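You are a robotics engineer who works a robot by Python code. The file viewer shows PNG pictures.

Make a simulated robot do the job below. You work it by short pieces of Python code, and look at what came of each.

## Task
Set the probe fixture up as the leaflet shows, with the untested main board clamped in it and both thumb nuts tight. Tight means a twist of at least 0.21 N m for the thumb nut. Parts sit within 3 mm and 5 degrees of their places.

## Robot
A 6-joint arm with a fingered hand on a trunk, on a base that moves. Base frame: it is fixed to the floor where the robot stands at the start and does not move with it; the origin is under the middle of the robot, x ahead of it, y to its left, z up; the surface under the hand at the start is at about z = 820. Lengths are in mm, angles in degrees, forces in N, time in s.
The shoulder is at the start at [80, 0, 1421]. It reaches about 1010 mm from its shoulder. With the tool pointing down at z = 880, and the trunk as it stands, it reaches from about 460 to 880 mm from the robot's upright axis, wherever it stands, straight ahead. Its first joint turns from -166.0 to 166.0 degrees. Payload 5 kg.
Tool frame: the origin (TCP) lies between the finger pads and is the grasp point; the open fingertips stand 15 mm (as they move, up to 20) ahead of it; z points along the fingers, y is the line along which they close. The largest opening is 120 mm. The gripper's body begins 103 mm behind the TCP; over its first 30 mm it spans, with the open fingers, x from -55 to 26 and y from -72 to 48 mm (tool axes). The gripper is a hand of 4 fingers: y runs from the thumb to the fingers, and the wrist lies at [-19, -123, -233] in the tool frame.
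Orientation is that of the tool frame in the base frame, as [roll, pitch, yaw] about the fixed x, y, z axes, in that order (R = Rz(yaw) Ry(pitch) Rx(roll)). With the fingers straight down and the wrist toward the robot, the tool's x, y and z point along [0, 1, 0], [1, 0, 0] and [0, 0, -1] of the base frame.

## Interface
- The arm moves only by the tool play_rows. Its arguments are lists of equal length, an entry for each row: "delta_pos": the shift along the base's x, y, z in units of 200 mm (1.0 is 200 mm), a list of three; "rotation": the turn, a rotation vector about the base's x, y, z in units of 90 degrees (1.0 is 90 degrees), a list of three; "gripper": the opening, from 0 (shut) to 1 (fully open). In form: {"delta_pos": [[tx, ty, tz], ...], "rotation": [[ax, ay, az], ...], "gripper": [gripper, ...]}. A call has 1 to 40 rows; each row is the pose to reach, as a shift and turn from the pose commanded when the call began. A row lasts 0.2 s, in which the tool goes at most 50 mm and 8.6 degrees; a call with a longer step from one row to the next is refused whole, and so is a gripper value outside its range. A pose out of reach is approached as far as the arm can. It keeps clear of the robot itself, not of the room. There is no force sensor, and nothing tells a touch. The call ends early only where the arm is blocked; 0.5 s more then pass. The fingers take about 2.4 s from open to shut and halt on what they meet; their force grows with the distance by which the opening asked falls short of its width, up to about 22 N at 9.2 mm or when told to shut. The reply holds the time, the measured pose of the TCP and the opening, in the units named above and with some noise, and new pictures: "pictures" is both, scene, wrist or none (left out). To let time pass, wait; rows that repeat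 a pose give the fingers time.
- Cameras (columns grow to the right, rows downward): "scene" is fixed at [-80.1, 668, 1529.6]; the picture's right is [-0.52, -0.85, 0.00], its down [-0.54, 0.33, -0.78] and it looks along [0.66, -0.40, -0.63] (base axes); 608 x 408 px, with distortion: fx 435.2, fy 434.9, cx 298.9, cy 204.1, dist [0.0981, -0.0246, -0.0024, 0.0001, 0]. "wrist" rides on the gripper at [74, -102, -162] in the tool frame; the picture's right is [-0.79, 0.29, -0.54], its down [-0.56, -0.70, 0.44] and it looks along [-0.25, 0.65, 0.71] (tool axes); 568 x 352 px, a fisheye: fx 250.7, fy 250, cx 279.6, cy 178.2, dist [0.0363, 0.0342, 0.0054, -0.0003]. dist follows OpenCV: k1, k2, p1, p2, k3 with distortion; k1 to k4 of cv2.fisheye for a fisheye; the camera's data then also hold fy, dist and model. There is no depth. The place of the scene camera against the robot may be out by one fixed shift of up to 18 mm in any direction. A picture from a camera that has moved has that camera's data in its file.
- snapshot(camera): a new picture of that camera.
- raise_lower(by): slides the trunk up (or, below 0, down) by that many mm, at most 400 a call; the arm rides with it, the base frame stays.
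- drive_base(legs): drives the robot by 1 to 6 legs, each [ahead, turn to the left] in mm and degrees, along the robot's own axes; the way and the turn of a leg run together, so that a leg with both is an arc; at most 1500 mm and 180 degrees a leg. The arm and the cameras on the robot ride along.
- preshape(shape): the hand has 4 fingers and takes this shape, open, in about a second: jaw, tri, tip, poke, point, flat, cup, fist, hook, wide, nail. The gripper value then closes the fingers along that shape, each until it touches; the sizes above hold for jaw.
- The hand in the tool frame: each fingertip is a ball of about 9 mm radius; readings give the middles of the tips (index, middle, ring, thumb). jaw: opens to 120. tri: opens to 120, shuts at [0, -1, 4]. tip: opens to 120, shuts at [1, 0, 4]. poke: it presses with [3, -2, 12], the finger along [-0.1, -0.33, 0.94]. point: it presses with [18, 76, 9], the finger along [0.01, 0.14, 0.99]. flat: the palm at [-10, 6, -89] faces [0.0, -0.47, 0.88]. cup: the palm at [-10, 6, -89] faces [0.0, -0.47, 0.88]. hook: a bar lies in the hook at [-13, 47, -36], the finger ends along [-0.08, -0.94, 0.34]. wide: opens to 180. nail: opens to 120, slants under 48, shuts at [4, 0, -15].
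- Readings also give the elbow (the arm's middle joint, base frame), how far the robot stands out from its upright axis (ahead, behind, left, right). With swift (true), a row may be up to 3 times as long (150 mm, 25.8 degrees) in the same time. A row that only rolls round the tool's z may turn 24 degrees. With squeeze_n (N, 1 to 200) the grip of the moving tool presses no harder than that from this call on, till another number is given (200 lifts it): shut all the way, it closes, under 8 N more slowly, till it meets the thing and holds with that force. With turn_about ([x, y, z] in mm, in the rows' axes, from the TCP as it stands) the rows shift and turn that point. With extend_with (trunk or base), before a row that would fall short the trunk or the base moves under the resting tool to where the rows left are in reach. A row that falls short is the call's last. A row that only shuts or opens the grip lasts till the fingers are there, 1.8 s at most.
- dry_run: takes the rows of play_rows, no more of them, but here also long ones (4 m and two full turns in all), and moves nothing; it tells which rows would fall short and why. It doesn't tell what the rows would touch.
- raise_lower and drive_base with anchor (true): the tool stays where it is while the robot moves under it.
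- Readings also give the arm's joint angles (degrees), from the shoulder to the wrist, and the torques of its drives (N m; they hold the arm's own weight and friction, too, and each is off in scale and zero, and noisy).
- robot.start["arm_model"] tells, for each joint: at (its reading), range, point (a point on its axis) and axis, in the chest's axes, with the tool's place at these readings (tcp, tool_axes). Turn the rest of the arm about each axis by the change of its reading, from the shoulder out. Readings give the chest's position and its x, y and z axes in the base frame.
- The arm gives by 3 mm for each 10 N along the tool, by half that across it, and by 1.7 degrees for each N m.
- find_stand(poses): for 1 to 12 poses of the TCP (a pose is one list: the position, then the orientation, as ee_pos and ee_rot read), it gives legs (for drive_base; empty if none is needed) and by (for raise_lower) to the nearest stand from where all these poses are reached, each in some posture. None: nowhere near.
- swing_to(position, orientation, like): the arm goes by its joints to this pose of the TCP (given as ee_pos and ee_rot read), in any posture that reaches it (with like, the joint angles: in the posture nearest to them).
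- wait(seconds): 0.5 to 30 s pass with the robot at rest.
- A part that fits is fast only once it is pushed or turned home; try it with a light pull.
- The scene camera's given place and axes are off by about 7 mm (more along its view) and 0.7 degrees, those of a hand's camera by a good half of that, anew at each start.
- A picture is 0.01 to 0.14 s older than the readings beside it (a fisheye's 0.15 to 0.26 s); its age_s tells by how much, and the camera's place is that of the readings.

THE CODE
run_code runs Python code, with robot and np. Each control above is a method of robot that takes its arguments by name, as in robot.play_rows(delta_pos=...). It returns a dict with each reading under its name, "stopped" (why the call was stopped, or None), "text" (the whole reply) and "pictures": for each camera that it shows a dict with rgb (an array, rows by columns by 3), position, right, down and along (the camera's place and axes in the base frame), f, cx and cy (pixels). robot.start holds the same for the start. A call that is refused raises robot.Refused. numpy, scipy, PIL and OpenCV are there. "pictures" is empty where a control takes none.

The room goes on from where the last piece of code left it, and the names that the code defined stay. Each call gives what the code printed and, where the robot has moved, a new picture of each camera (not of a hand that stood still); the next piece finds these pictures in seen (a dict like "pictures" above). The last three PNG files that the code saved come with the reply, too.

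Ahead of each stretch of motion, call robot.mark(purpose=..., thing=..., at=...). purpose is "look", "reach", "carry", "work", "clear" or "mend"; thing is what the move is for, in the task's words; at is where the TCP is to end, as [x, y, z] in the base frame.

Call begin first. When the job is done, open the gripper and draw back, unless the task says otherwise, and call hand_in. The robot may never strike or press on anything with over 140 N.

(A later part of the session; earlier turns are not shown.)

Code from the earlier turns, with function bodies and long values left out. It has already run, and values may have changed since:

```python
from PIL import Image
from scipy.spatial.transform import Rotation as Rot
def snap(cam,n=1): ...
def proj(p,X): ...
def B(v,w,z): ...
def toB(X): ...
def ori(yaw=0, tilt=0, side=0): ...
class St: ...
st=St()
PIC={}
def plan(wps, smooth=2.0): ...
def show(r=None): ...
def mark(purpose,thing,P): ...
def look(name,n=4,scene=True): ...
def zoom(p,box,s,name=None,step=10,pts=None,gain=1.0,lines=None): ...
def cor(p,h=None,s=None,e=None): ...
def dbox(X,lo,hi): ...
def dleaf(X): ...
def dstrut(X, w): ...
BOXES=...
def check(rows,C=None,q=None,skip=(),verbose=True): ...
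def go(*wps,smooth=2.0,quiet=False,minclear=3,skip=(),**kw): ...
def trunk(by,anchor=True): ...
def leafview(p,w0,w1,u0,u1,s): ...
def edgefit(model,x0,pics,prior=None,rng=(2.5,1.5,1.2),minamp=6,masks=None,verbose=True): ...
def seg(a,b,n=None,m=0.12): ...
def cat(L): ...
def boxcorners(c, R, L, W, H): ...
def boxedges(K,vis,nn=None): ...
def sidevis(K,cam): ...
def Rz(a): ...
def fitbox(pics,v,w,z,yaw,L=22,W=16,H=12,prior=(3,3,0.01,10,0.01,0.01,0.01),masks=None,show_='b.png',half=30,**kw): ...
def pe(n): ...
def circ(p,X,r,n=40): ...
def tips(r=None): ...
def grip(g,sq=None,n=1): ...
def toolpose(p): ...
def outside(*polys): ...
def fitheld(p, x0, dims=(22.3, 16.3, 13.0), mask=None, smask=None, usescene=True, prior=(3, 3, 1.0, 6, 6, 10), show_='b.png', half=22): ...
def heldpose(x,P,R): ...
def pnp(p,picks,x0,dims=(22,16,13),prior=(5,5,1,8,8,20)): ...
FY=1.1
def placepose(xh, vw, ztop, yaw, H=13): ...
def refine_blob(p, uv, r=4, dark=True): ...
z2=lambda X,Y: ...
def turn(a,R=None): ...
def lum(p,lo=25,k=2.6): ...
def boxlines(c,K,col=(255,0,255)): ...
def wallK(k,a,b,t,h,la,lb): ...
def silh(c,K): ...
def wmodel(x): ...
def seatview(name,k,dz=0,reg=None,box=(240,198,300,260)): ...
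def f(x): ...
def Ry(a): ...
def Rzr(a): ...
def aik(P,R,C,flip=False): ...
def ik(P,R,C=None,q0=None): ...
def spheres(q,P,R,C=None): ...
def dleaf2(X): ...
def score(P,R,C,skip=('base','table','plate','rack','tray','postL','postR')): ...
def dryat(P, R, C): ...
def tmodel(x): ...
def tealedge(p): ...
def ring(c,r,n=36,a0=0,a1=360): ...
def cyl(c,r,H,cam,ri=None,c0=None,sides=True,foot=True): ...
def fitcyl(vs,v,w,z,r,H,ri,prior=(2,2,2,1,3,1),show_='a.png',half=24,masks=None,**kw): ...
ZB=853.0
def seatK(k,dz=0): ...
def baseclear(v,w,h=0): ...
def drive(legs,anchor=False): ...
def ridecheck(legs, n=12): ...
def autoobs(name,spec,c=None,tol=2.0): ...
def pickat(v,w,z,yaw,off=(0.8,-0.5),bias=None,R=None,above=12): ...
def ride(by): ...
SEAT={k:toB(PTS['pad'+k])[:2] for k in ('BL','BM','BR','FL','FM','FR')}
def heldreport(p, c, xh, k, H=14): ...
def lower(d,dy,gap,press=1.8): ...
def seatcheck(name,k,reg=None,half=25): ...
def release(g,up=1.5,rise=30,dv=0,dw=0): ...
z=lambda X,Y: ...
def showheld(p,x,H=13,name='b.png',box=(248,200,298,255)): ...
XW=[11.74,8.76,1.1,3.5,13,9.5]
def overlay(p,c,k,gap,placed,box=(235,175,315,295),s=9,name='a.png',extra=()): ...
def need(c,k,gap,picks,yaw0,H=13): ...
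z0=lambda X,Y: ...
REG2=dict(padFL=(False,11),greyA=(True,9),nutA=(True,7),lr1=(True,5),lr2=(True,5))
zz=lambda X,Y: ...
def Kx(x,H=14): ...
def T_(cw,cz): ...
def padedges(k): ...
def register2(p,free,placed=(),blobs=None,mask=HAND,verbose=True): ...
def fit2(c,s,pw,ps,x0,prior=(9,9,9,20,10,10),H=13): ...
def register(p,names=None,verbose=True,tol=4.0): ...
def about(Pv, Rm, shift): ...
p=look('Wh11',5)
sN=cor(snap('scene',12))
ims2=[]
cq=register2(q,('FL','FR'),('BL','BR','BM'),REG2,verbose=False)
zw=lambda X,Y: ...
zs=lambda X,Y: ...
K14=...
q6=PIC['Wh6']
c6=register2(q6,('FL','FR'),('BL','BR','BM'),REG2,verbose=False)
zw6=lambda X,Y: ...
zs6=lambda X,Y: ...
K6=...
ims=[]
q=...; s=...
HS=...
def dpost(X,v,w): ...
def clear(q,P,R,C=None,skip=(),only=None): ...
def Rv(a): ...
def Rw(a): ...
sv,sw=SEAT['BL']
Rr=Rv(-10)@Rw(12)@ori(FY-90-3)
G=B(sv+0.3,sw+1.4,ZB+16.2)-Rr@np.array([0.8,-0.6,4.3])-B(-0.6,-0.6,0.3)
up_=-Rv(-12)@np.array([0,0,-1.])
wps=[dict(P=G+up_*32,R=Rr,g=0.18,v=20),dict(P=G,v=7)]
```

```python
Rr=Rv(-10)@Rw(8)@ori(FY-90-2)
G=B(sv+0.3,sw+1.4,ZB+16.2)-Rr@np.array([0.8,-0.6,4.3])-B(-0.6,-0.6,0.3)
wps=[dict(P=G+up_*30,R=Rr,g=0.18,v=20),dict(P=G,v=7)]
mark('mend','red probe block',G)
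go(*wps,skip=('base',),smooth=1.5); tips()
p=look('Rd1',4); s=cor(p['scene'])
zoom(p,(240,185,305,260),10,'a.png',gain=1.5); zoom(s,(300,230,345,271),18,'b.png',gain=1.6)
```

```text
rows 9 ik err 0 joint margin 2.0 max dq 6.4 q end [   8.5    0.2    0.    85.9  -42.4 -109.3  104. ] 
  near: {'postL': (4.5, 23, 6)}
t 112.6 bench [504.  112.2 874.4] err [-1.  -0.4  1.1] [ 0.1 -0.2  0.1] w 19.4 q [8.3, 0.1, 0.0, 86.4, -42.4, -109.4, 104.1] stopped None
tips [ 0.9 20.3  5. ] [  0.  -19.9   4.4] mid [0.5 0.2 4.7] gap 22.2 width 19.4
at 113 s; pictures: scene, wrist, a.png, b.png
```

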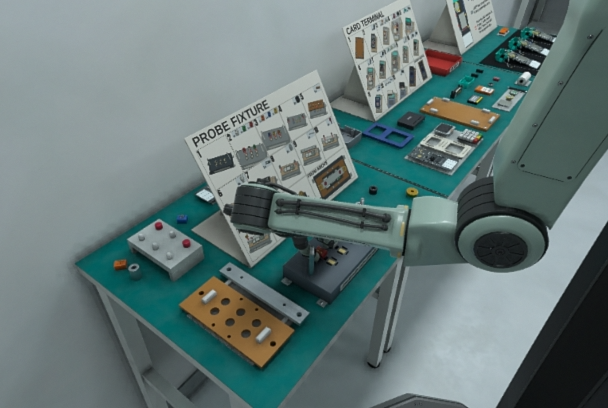

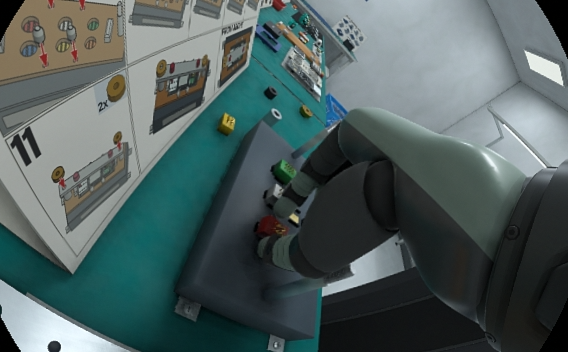

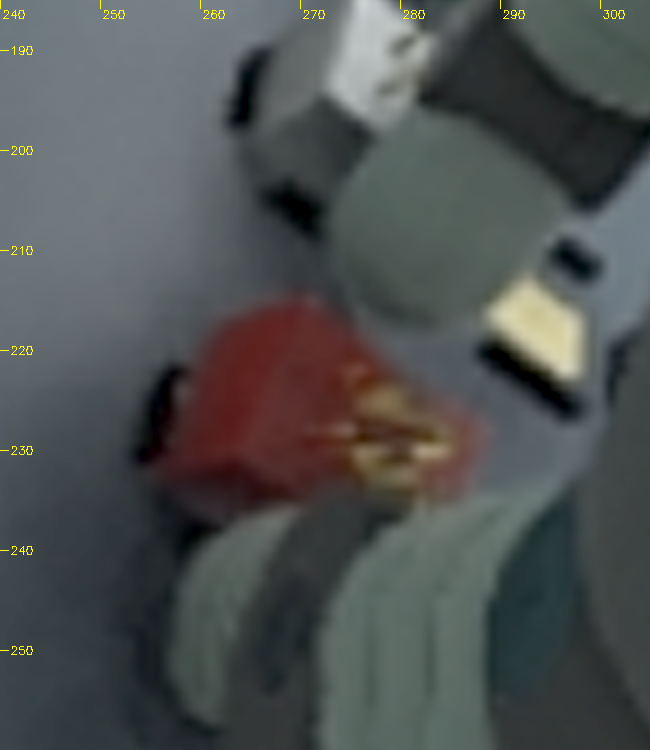

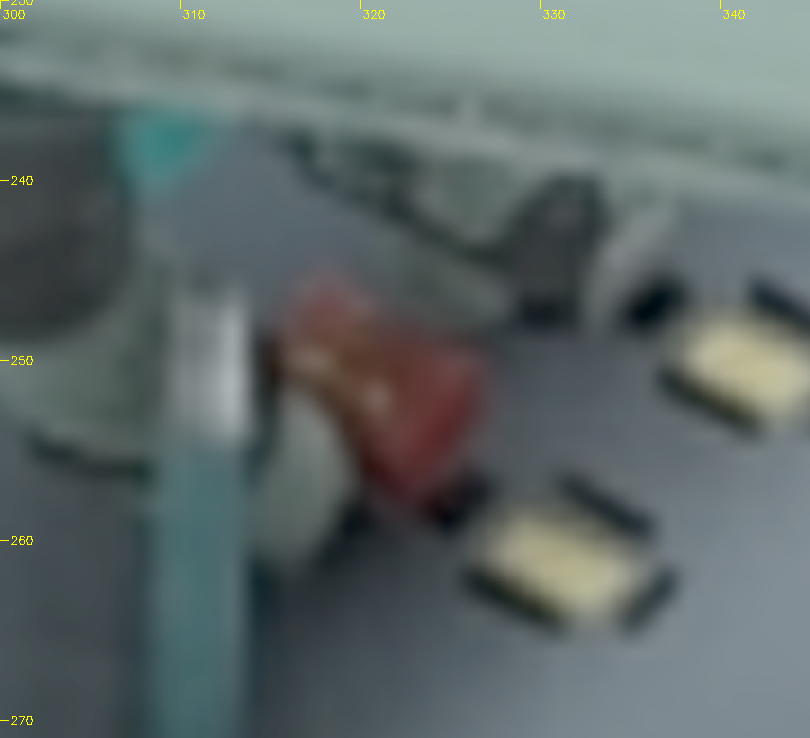

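```python
grip(0.0,7); tips()
bot=B(sv+0.7,sw-2.2,ZB+3.0)
w1=dict(P=st.P+[0,0,4.5],v=2.5); w2=about(bot,Rv(12),B(sv,sw,ZB+7)-bot); w2['w']=4
go(w1,w2,skip=('base',),smooth=1.0); tips()
p=look('Rd2',8); s=cor(p['scene'])
REG3=dict(padFM=(False,11),padFR=(False,11),greyA=(True,9),nutA=(True,7),lr1=(True,5),lr2=(True,5),tabB=(False,4))
def two(p,c,k,gap,sbox=None,box=(248,200,298,255)):
    s=cor(p['scene']); u=proj(s,seatK(k,gap)).mean(0).round(); sbox=(u[0]-15,u[1]-15,u[0]+15,u[1]+15); print('scene box',sbox)
    Image.fromarray(np.hstack([zoom(lum(p,15,2.8),box,14),zoom(p,box,14,gain=1.5,lines=boxlines(c,seatK(k,gap)))])).save('a.png')
    Image.fromarray(np.hstack([zoom(lum(s,20,2.4),sbox,23),zoom(s,sbox,23,gain=1.6,lines=boxlines(s,seatK(k,gap)))])).save('b.png'); return sbox
c=register(p,dict(REG2,padFL=(False,11))); two(p,c,'BL',7)
overlay(p,c,'BL',7,('BM','BR'),box=(240,165,315,255),s=9,name='c.png')
```

```text
t 113.9 bench [505.7 113.6 873.7] err [0.7 1.  0.4] [ 0.  -0.2  0.1] w 11.6 q [8.3, 0.1, 0.0, 86.2, -42.4, -109.4, 104.2] stopped None
tips [ 2.2 14.7  5.1] [ -0.3 -14.7   3.8] mid [1.  0.  4.4] gap 11.5 width 11.6
rows 6 ik err 0 joint margin 5.3 max dq 3.0 q end [  15.6   -2.6    0.    94.6  -33.4 -106.6   96.6] 
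  near: {'postL': (4.6, 23, 0)}
t 115.6 bench [504.9 110.8 876.7] err [ 0.7 -0.3 -1.1] [-0.4  0.1 -0.2] w 11.7 q [15.2, -2.5, 0.0, 94.4, -33.6, -106.8, 97.0] stopped None
tips [ 2.2 14.7  5.1] [ -0.3 -14.7   3.8] mid [1.  0.  4.4] gap 11.5 width 11.7
reg [0.24, -0.27, -0.25, 0.17, -0.25, -0.01] {'greyA': [-0.0, -0.2], 'nutA': [-0.1, 0.1], 'lr1': [-0.1, 0.1], 'lr2': [0.4, -0.1]}
scene box (np.float64(305.0), np.float64(236.0), np.float64(335.0), np.float64(266.0))
at 116 s; pictures: scene, wrist, a.png, b.png, c.png
```

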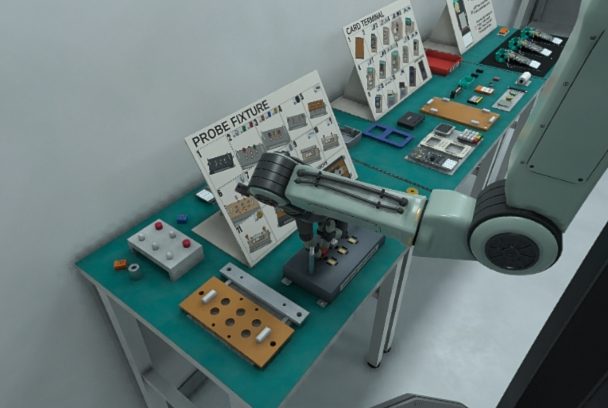

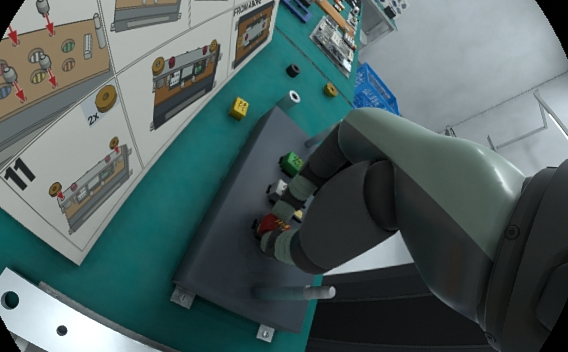

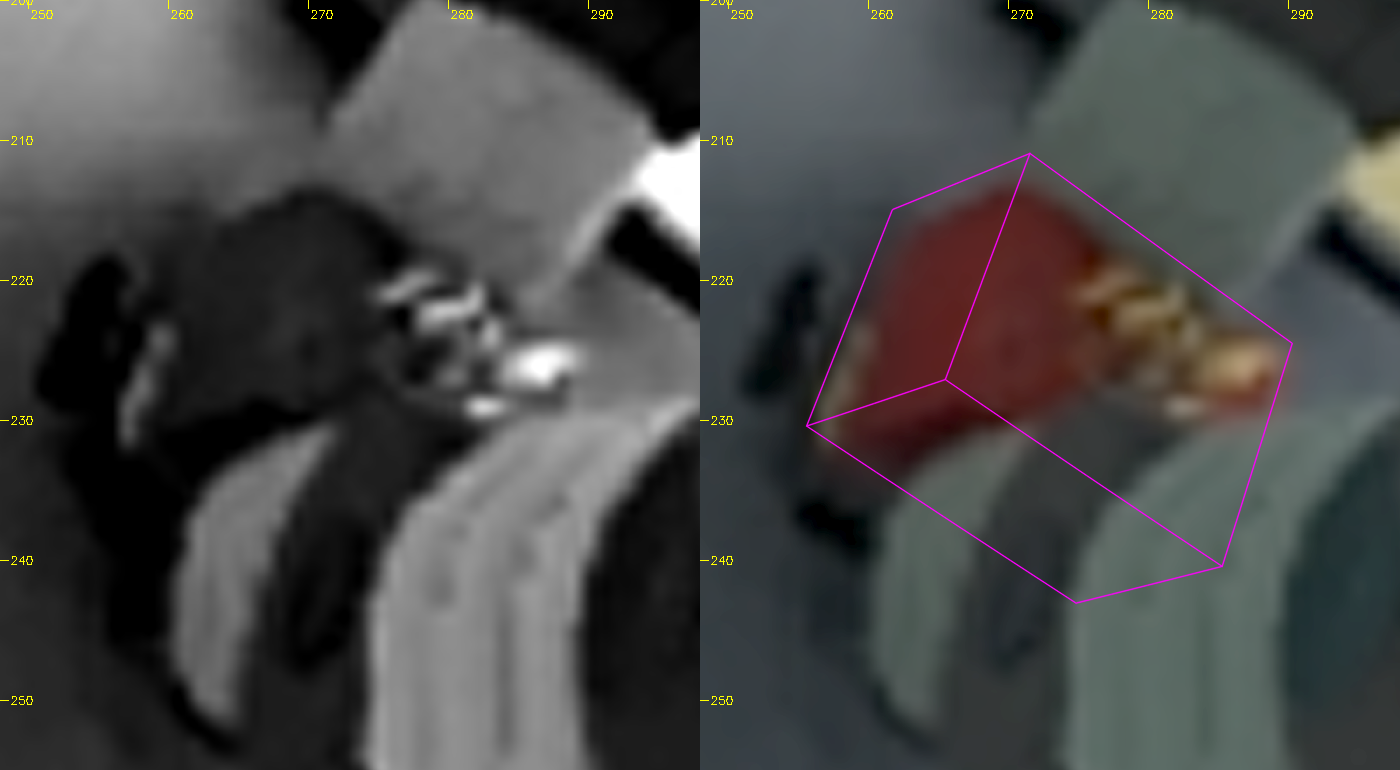

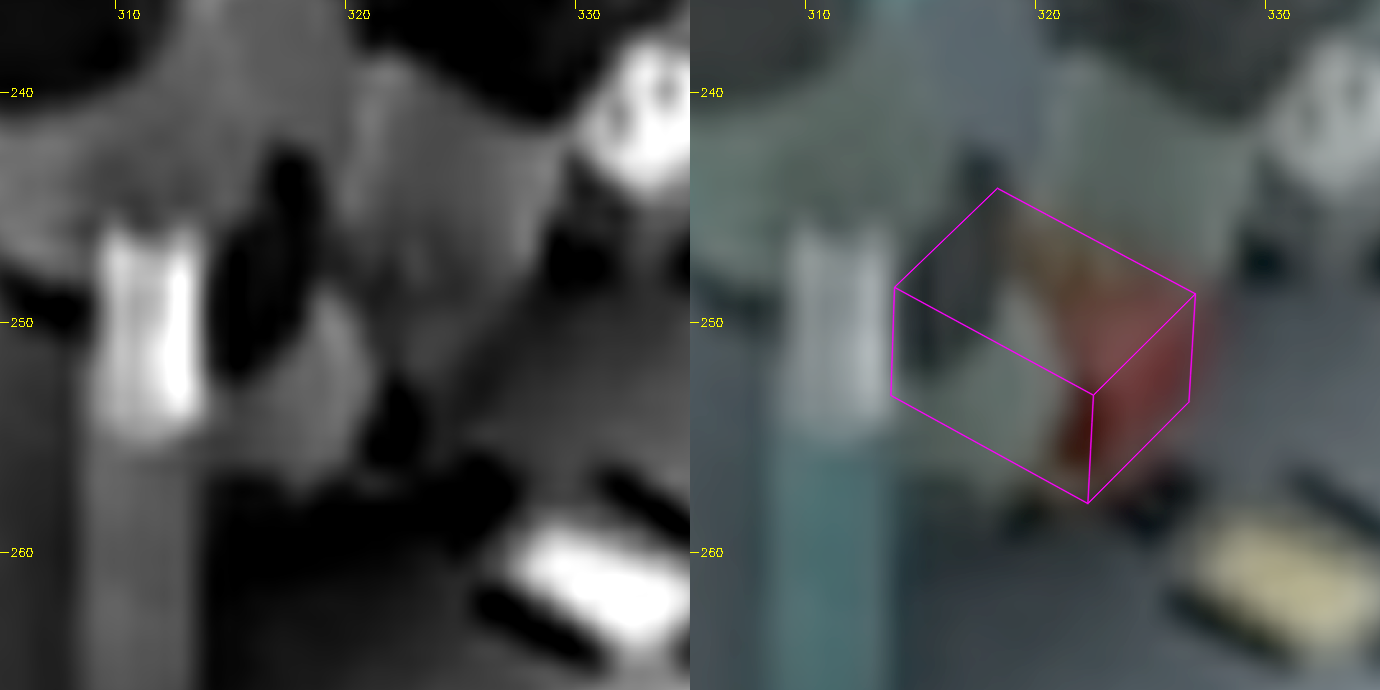

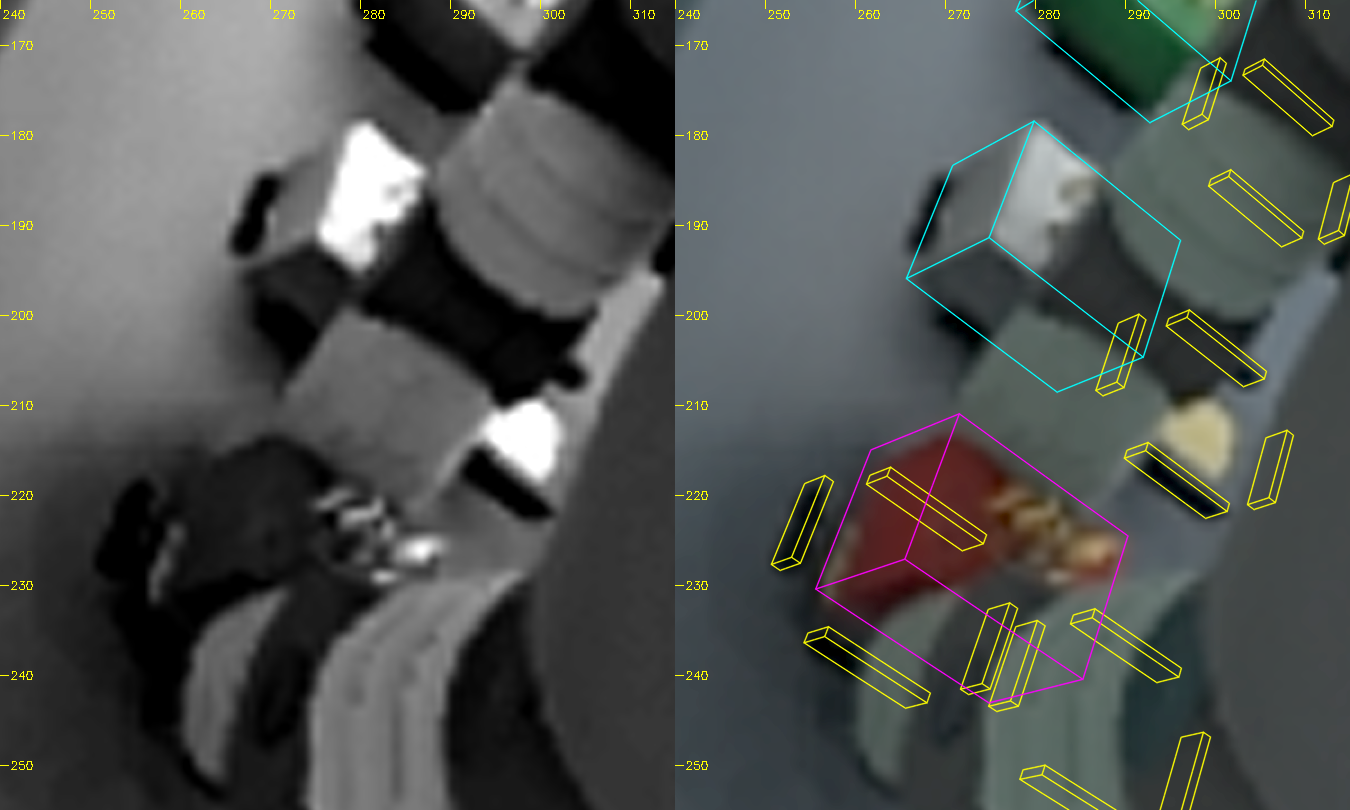

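```python
zz=lambda X,Y,o=(248,200),s=14:(o[0]+X/s-0.5,o[1]+Y/s-0.5)
print(z0(318,188), zz(318,188))
sb=two(p,c,'BL',7)
show(); tips()
```

```text
(270.7142857142857, 213.42857142857142) (270.2142857142857, 212.92857142857142)
scene box (np.float64(305.0), np.float64(236.0), np.float64(335.0), np.float64(266.0))
t 115.6 bench [504.9 110.8 876.7] err [ 0.7 -0.3 -1.1] [-0.4  0.1 -0.2] w 11.7 q [15.2, -2.5, 0.0, 94.4, -33.6, -106.8, 97.0] stopped None
tips [ 2.2 14.7  5.1] [ -0.3 -14.7   3.8] mid [1.  0.  4.4] gap 11.5 width 11.7
at 116 s; pictures: a.png, b.png
```

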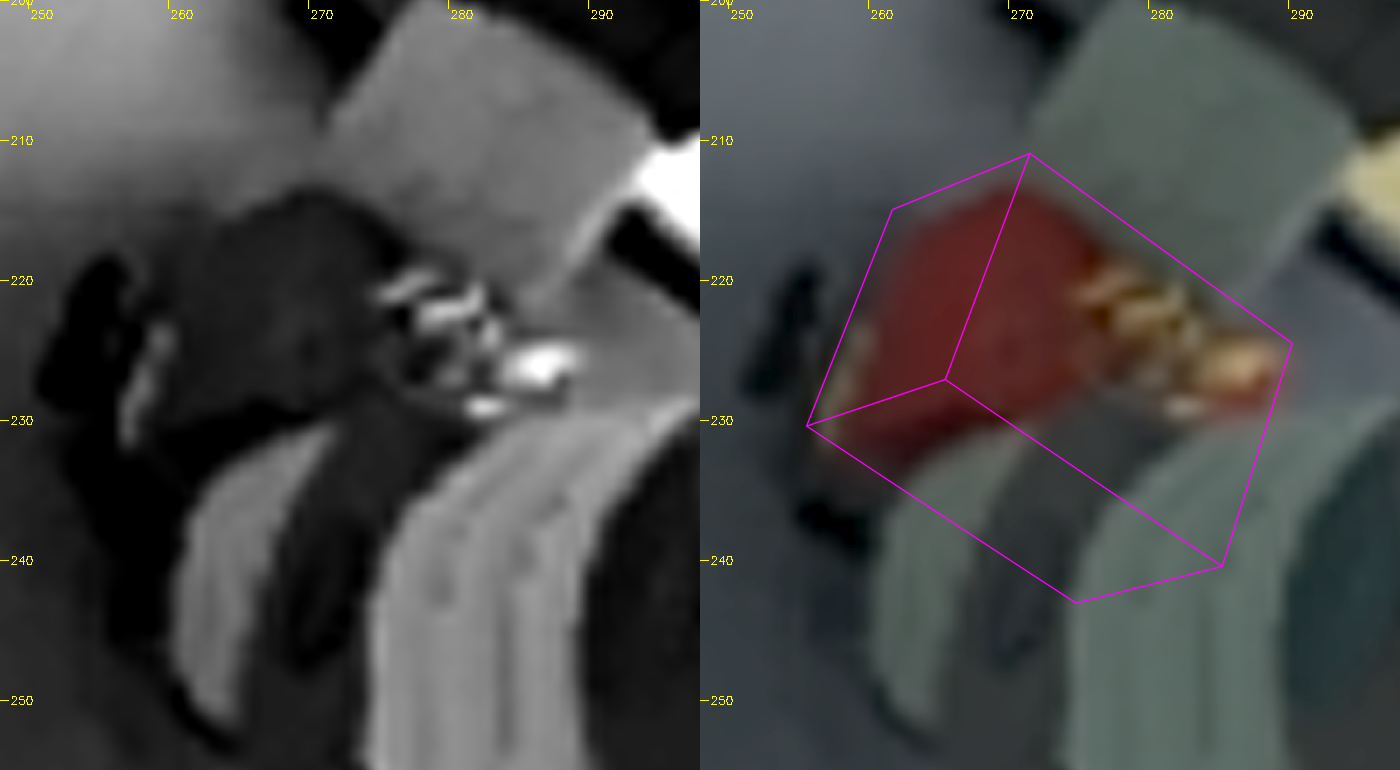

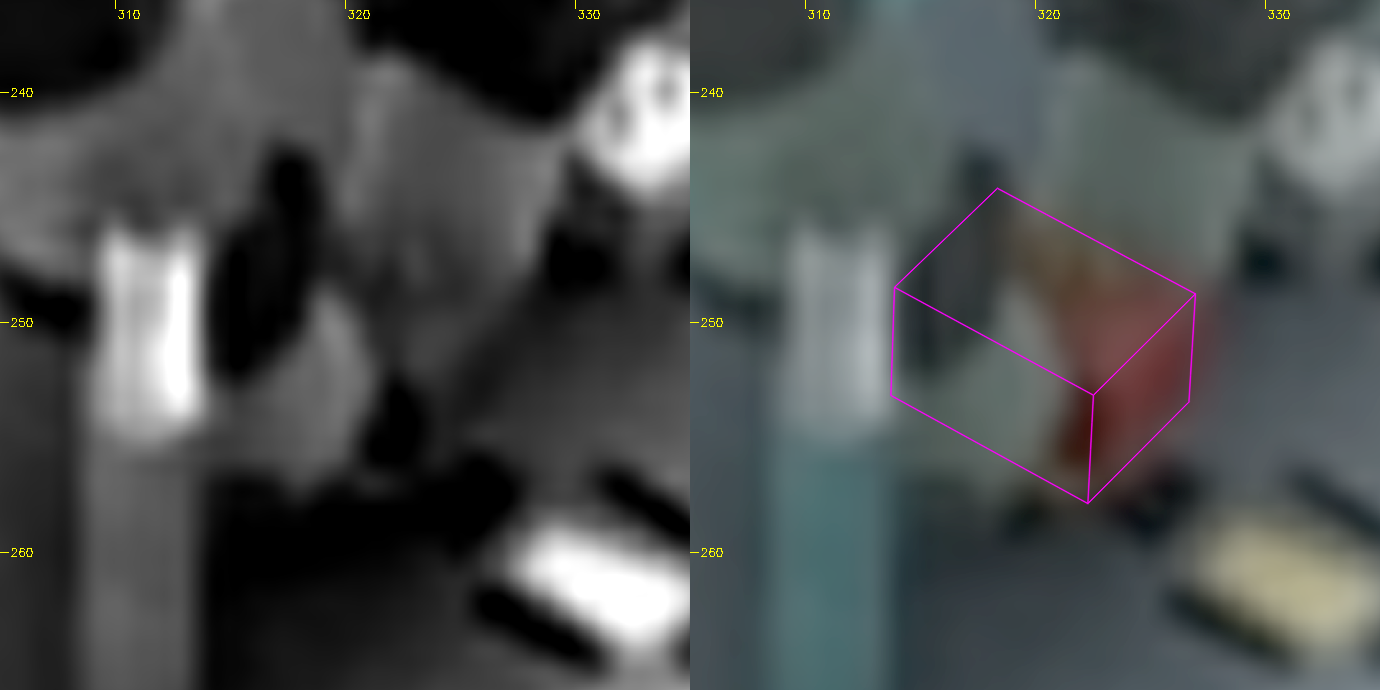

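```python
s=cor(p['scene']); zs=lambda X,Y:(305+X/23,236+Y/23)
pw={1:z0(318,185),0:z0(248,405),4:z0(125,452),5:z0(215,222),2:z0(585,358)}
ps={2:zs(527,300),3:zs(403,382),7:zs(398,495)}
x,K13,K14=fit2(c,s,pw,ps,[504.2,110.4,ZB+21,FY,0,0])
print('bottom',toB(K14[4:].mean(0)),'top',toB(K14[:4].mean(0)))
print(np.round([toB(k) for k in K14],1))
x2,K13b,K14b=fit2(c,s,pw,{},[504.2,110.4,ZB+21,FY,0,0],prior=(9,9,1,20,4,4))
print('bottom',toB(K14b[4:].mean(0)),'top',toB(K14b[:4].mean(0)))
box=(240,195,305,265)
Image.fromarray(np.hstack([zoom(p,box,11,gain=1.7,lines=boxlines(c,K13)),zoom(p,box,11,gain=1.7,lines=[l for K in wallK('BL',*XW) for l in boxlines(c,K,(255,255,0))]+[l for kk in ('BM','BR') for l in boxlines(c,seatK(kk),(0,255,255))])])).save('a.png')
Image.fromarray(np.hstack([zoom(s,(295,225,355,275),12,gain=1.6,lines=boxlines(s,K13)),zoom(s,(295,225,355,275),12,gain=1.6,lines=[l for kk in SEAT for K in wallK(kk,*XW) for l in boxlines(s,K,(255,255,0))]+[l for kk in ('BM','BR') for l in boxlines(s,seatK(kk),(0,255,255))])])).save('b.png')
```

```text
pose [503.5 111.3 873.9   2.3  -0.    1.7] res [ 0.6 -0.7 -0.1  0.  -0.2 -0.1 -0.9  0.5  0.9 -0.2 -0.9 -0.1  0.2  0.9  0.3  0.4]
bottom [503.1 111.2 859.9] top [503.5 111.3 873.9]
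[[514.2 119.7 873.6]
 [514.8 103.7 873.6]
 [492.8 102.8 874.2]
 [492.2 118.8 874.2]
 [513.7 119.7 859.6]
 [514.4 103.7 859.6]
 [492.4 102.8 860.2]
 [491.8 118.8 860.2]]
pose [503.  110.9 872.9   2.6  -1.1   1.1] res [ 0.6 -0.5 -0.2  0.3 -0.3 -0.2 -0.8  0.4  0.7 -0.1]
bottom [502.7 110.6 858.9] top [503.  110.9 872.9]
at 116 s; pictures: a.png, b.png
```

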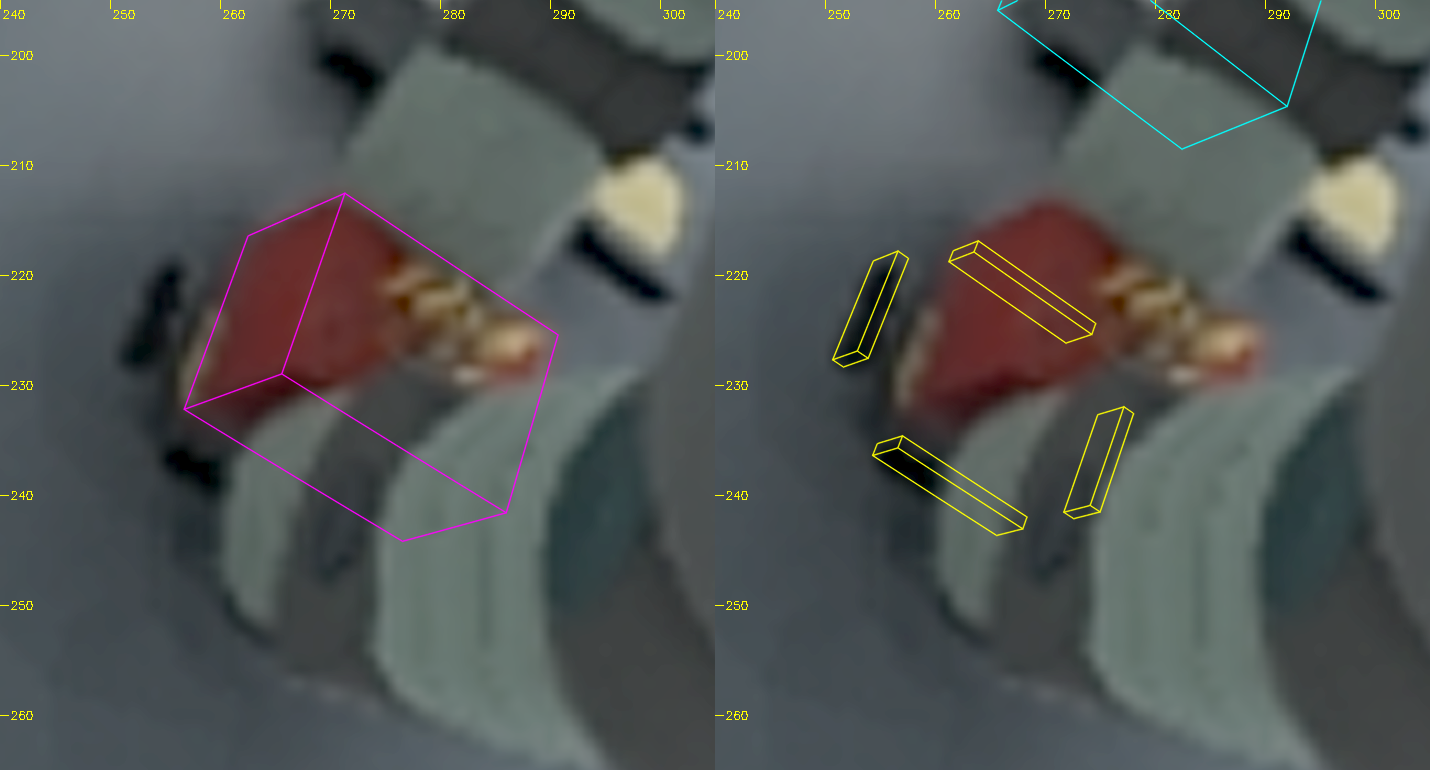

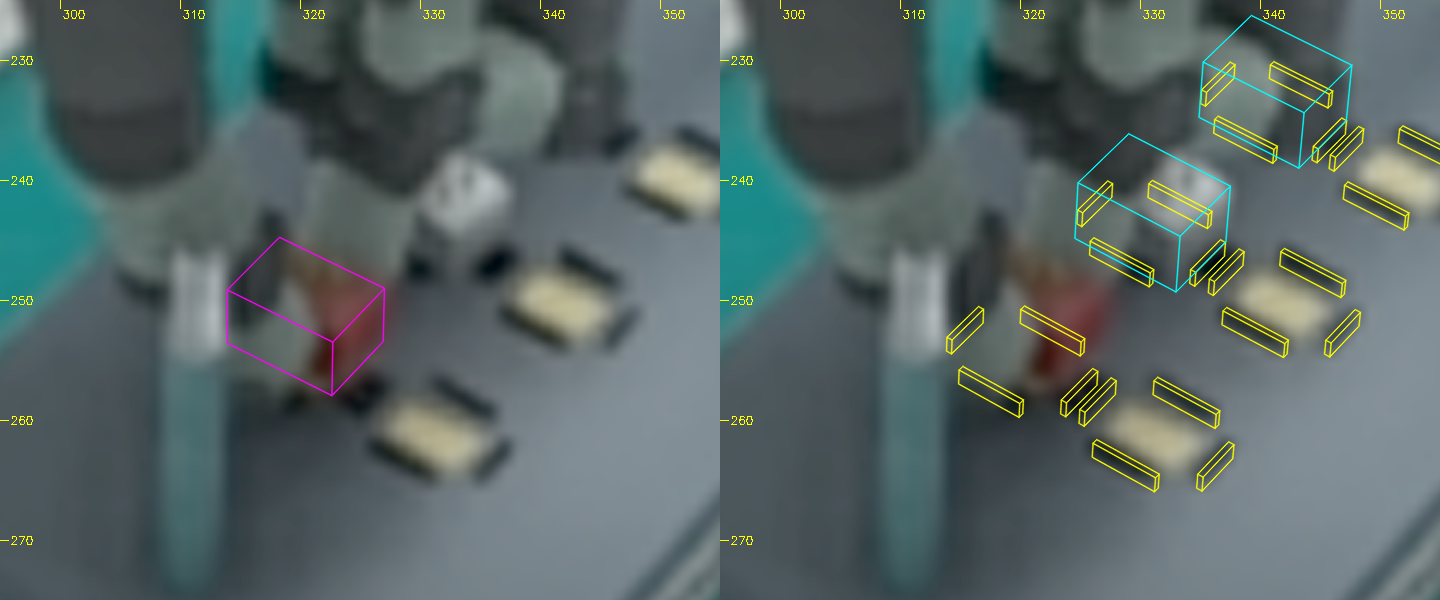

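```python
mark('mend','red block',st.P+B(1.2,-0.6,-9))
wp=about(B(503.1,111,860),Rz(-1.2),B(1.2,-0.6,-1.5)); wp['v']=3
go(wp,smooth=1.2,skip=('base','postL','postR'),quiet=True); show()
p=look('Rd3',6); c=register2(p,['FL','FM','FR'],['BL','BM','BR'],REG2)
sb=two(p,c,'BL',5.5)
```

```text
t 116.3 bench [504.2 109.8 874.8] err [-1.3 -0.7 -1.5] [-0.4  0.1  0.3] w 11.7 q [15.5, -2.2, 0.0, 93.9, -33.4, -106.9, 97.6] stopped None
fit [0.0, 0.0, 0.0, 0.0, 0.0, 0.0] n [0] mad px 0.0
scene box (np.float64(305.0), np.float64(236.0), np.float64(335.0), np.float64(266.0))
at 116 s; pictures: scene, wrist, a.png, b.png
```

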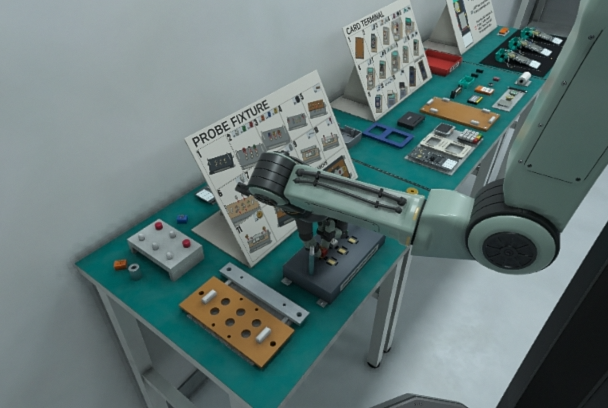

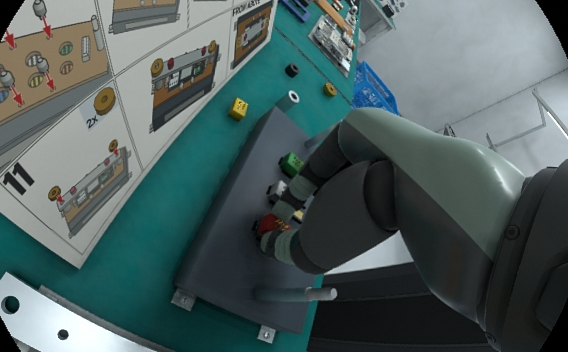

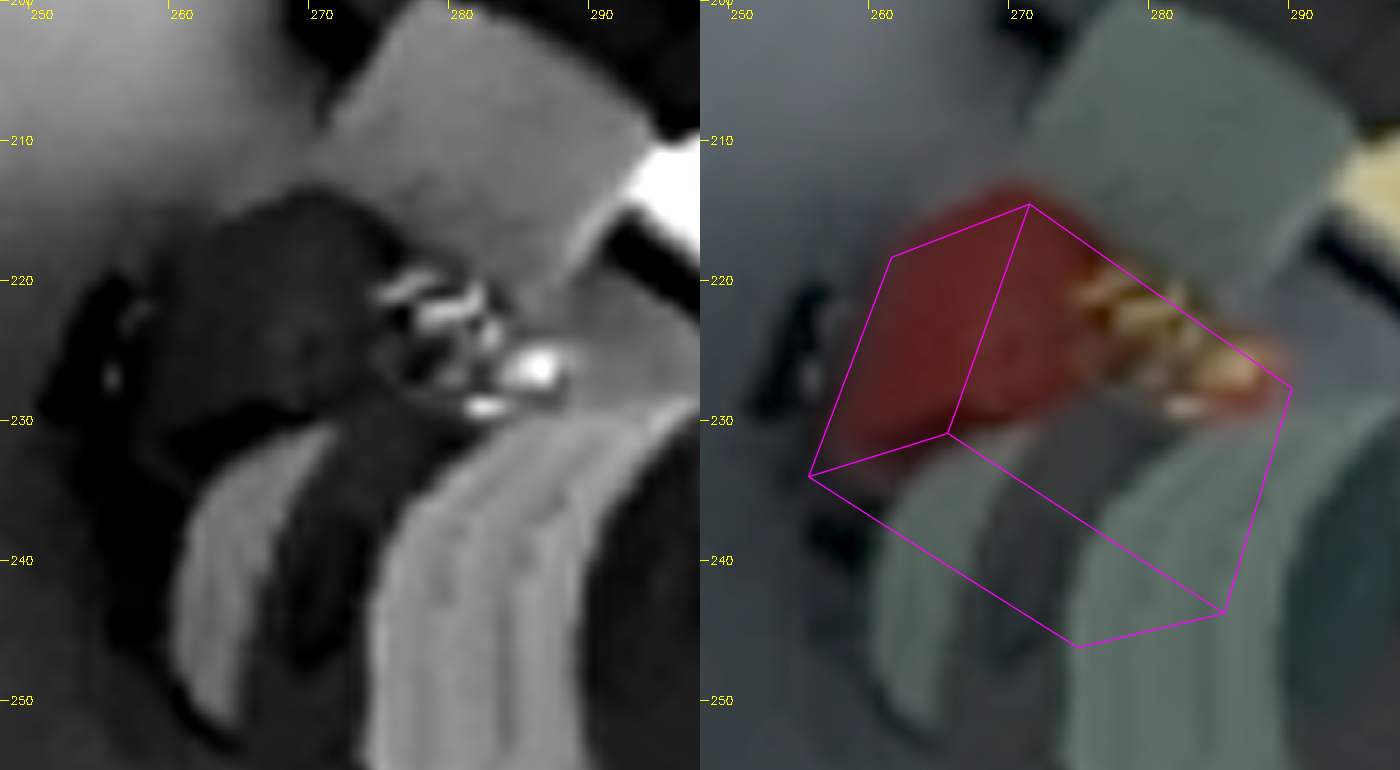

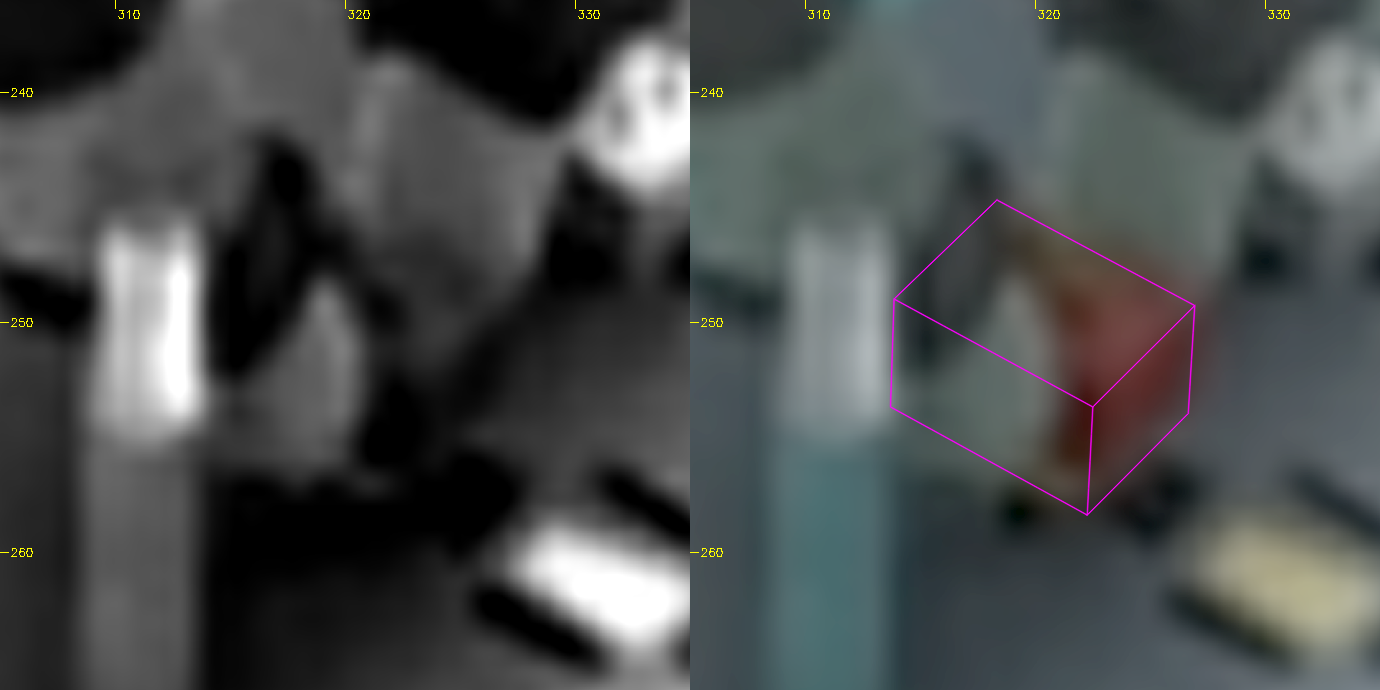

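```python
print(REG2)
def wl(c,placed): return [l for kk in SEAT if kk not in placed for K in wallK(kk,*XW) for l in boxlines(c,K,(255,255,0))]+[l for kk in placed for l in boxlines(c,seatK(kk),(0,255,255))]
p2=PIC['Rd2']; c2=register(p2,REG2); c3=register(p,REG2)
box=(243,150,313,250)
Image.fromarray(np.hstack([zoom(p2,box,10,gain=1.8,lines=wl(c2,['BM','BR'])),zoom(p,box,10,gain=1.8,lines=wl(c3,['BM','BR']))])).save('a.png')
Image.fromarray(np.hstack([zoom(lum(p2,15,2.8),box,10),zoom(lum(p,15,2.8),box,10)])).save('b.png')
```

```text
{'padFL': (False, 11), 'greyA': (True, 9), 'nutA': (True, 7), 'lr1': (True, 5), 'lr2': (True, 5)}
reg [0.24, -0.27, -0.25, 0.17, -0.25, -0.01] {'greyA': [-0.0, -0.2], 'nutA': [-0.1, 0.1], 'lr1': [-0.1, 0.1], 'lr2': [0.4, -0.1]}
reg [-0.74, -0.09, -0.45, 0.08, -0.05, 0.09] {'greyA': [0.0, 0.2], 'nutA': [-0.2, -0.2], 'lr1': [-0.1, 0.2], 'lr2': [0.3, -0.2]}
at 116 s; pictures: a.png, b.png
```

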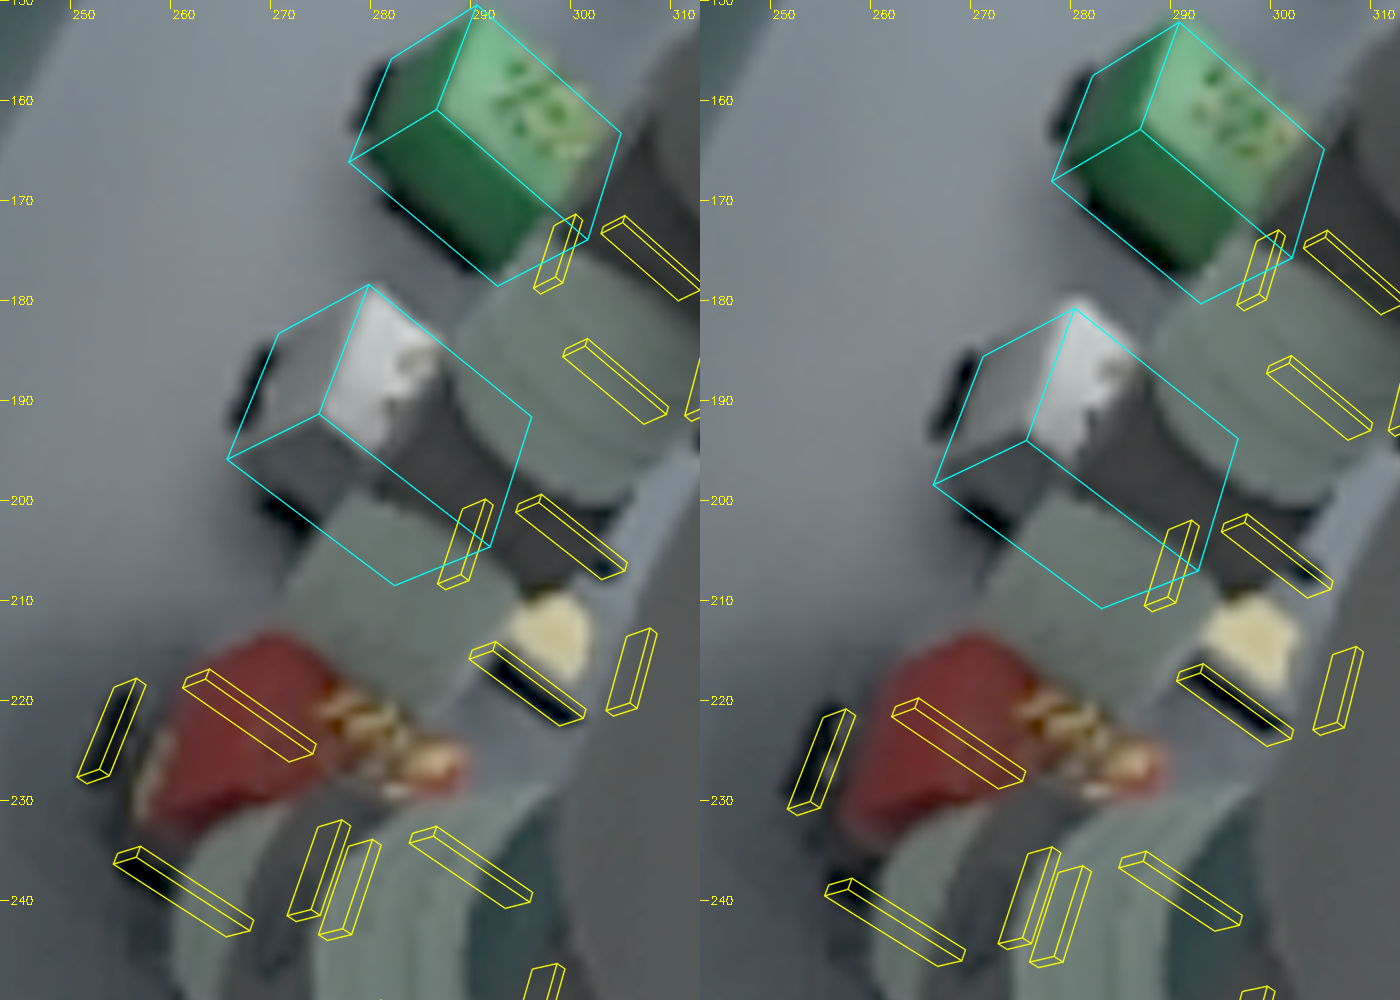

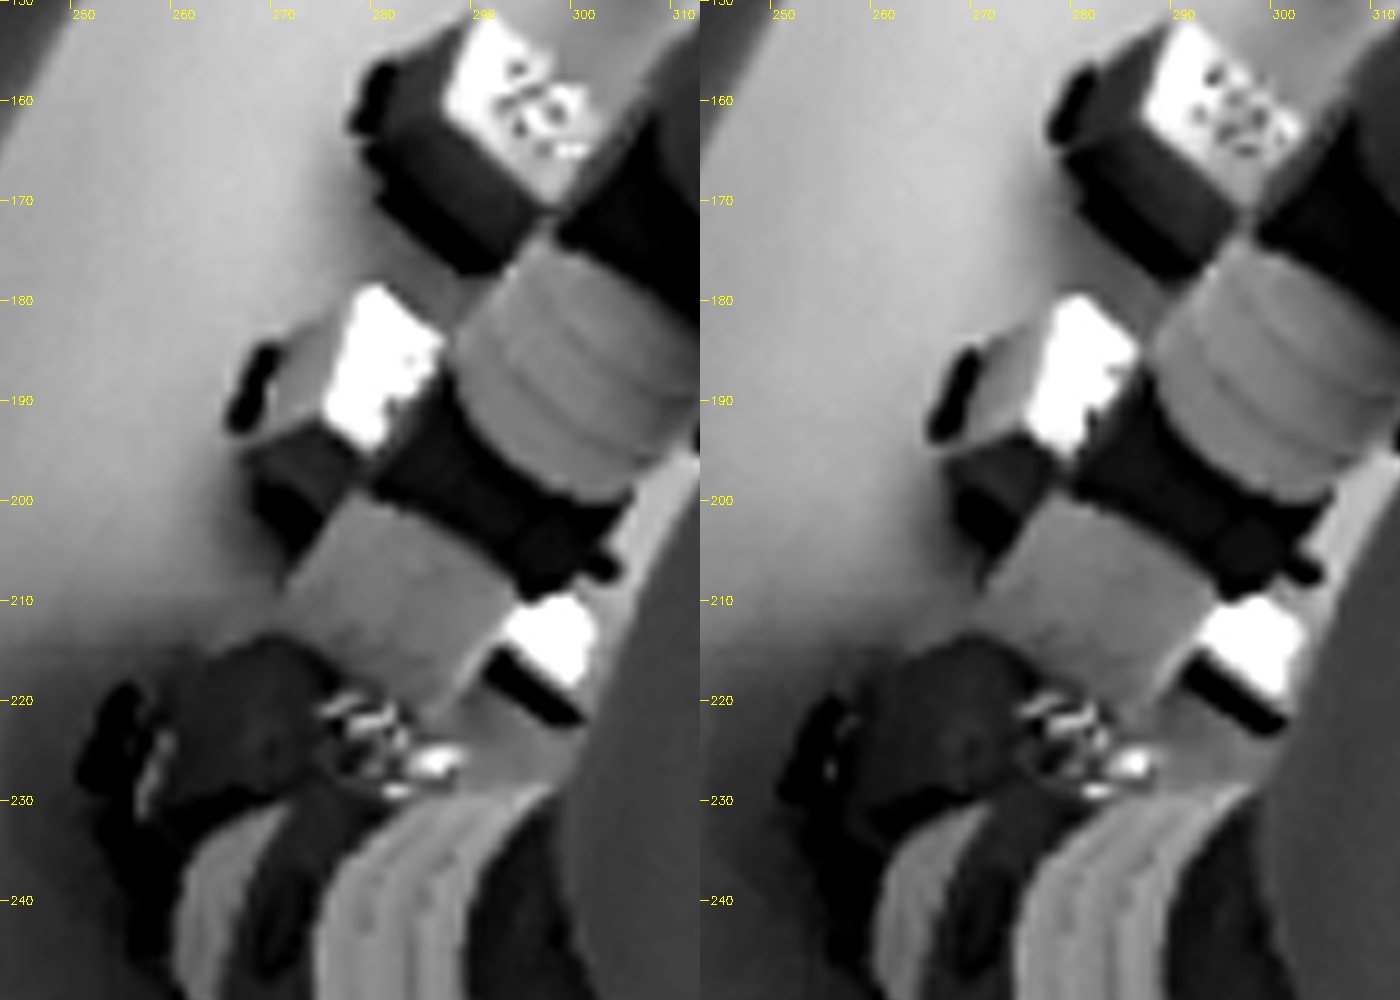

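```python
go(dict(P=st.P+B(0,0.15,-6.7),v=2.5),smooth=1.2,skip=('base','postL','postR'),quiet=True); show(); tips()
p=look('Rd4',6); c=register(p,REG2)
box=(243,150,313,250)
Image.fromarray(np.hstack([zoom(lum(p,15,2.8),box,10),zoom(p,box,10,gain=1.8,lines=wl(c,['BL','BM','BR']))])).save('a.png')
s=cor(p['scene']); sb=(300,228,345,270)
Image.fromarray(np.hstack([zoom(s,sb,15,gain=1.6),zoom(s,sb,15,gain=1.6,lines=wl(s,['BL','BM']))])).save('b.png')
```

```text
t 117.5 bench [505.1 111.7 869.9] err [-0.4  1.1  0.3] [-0.4  0.1  0.3] w 12.4 q [15.4, -2.0, 0.0, 92.8, -33.3, -106.2, 98.2] stopped None
tips [ 2.5 13.5  4.9] [ -1.2 -16.8   2.5] mid [ 0.7 -1.7  3.7] gap 12.6 width 12.4
reg [0.32, 0.05, -0.15, 0.11, -0.26, 0.03] {'greyA': [-0.0, -0.0], 'nutA': [-0.0, 0.0], 'lr1': [-0.1, 0.0], 'lr2': [0.2, -0.0]}
at 117 s; pictures: scene, wrist, a.png, b.png
```

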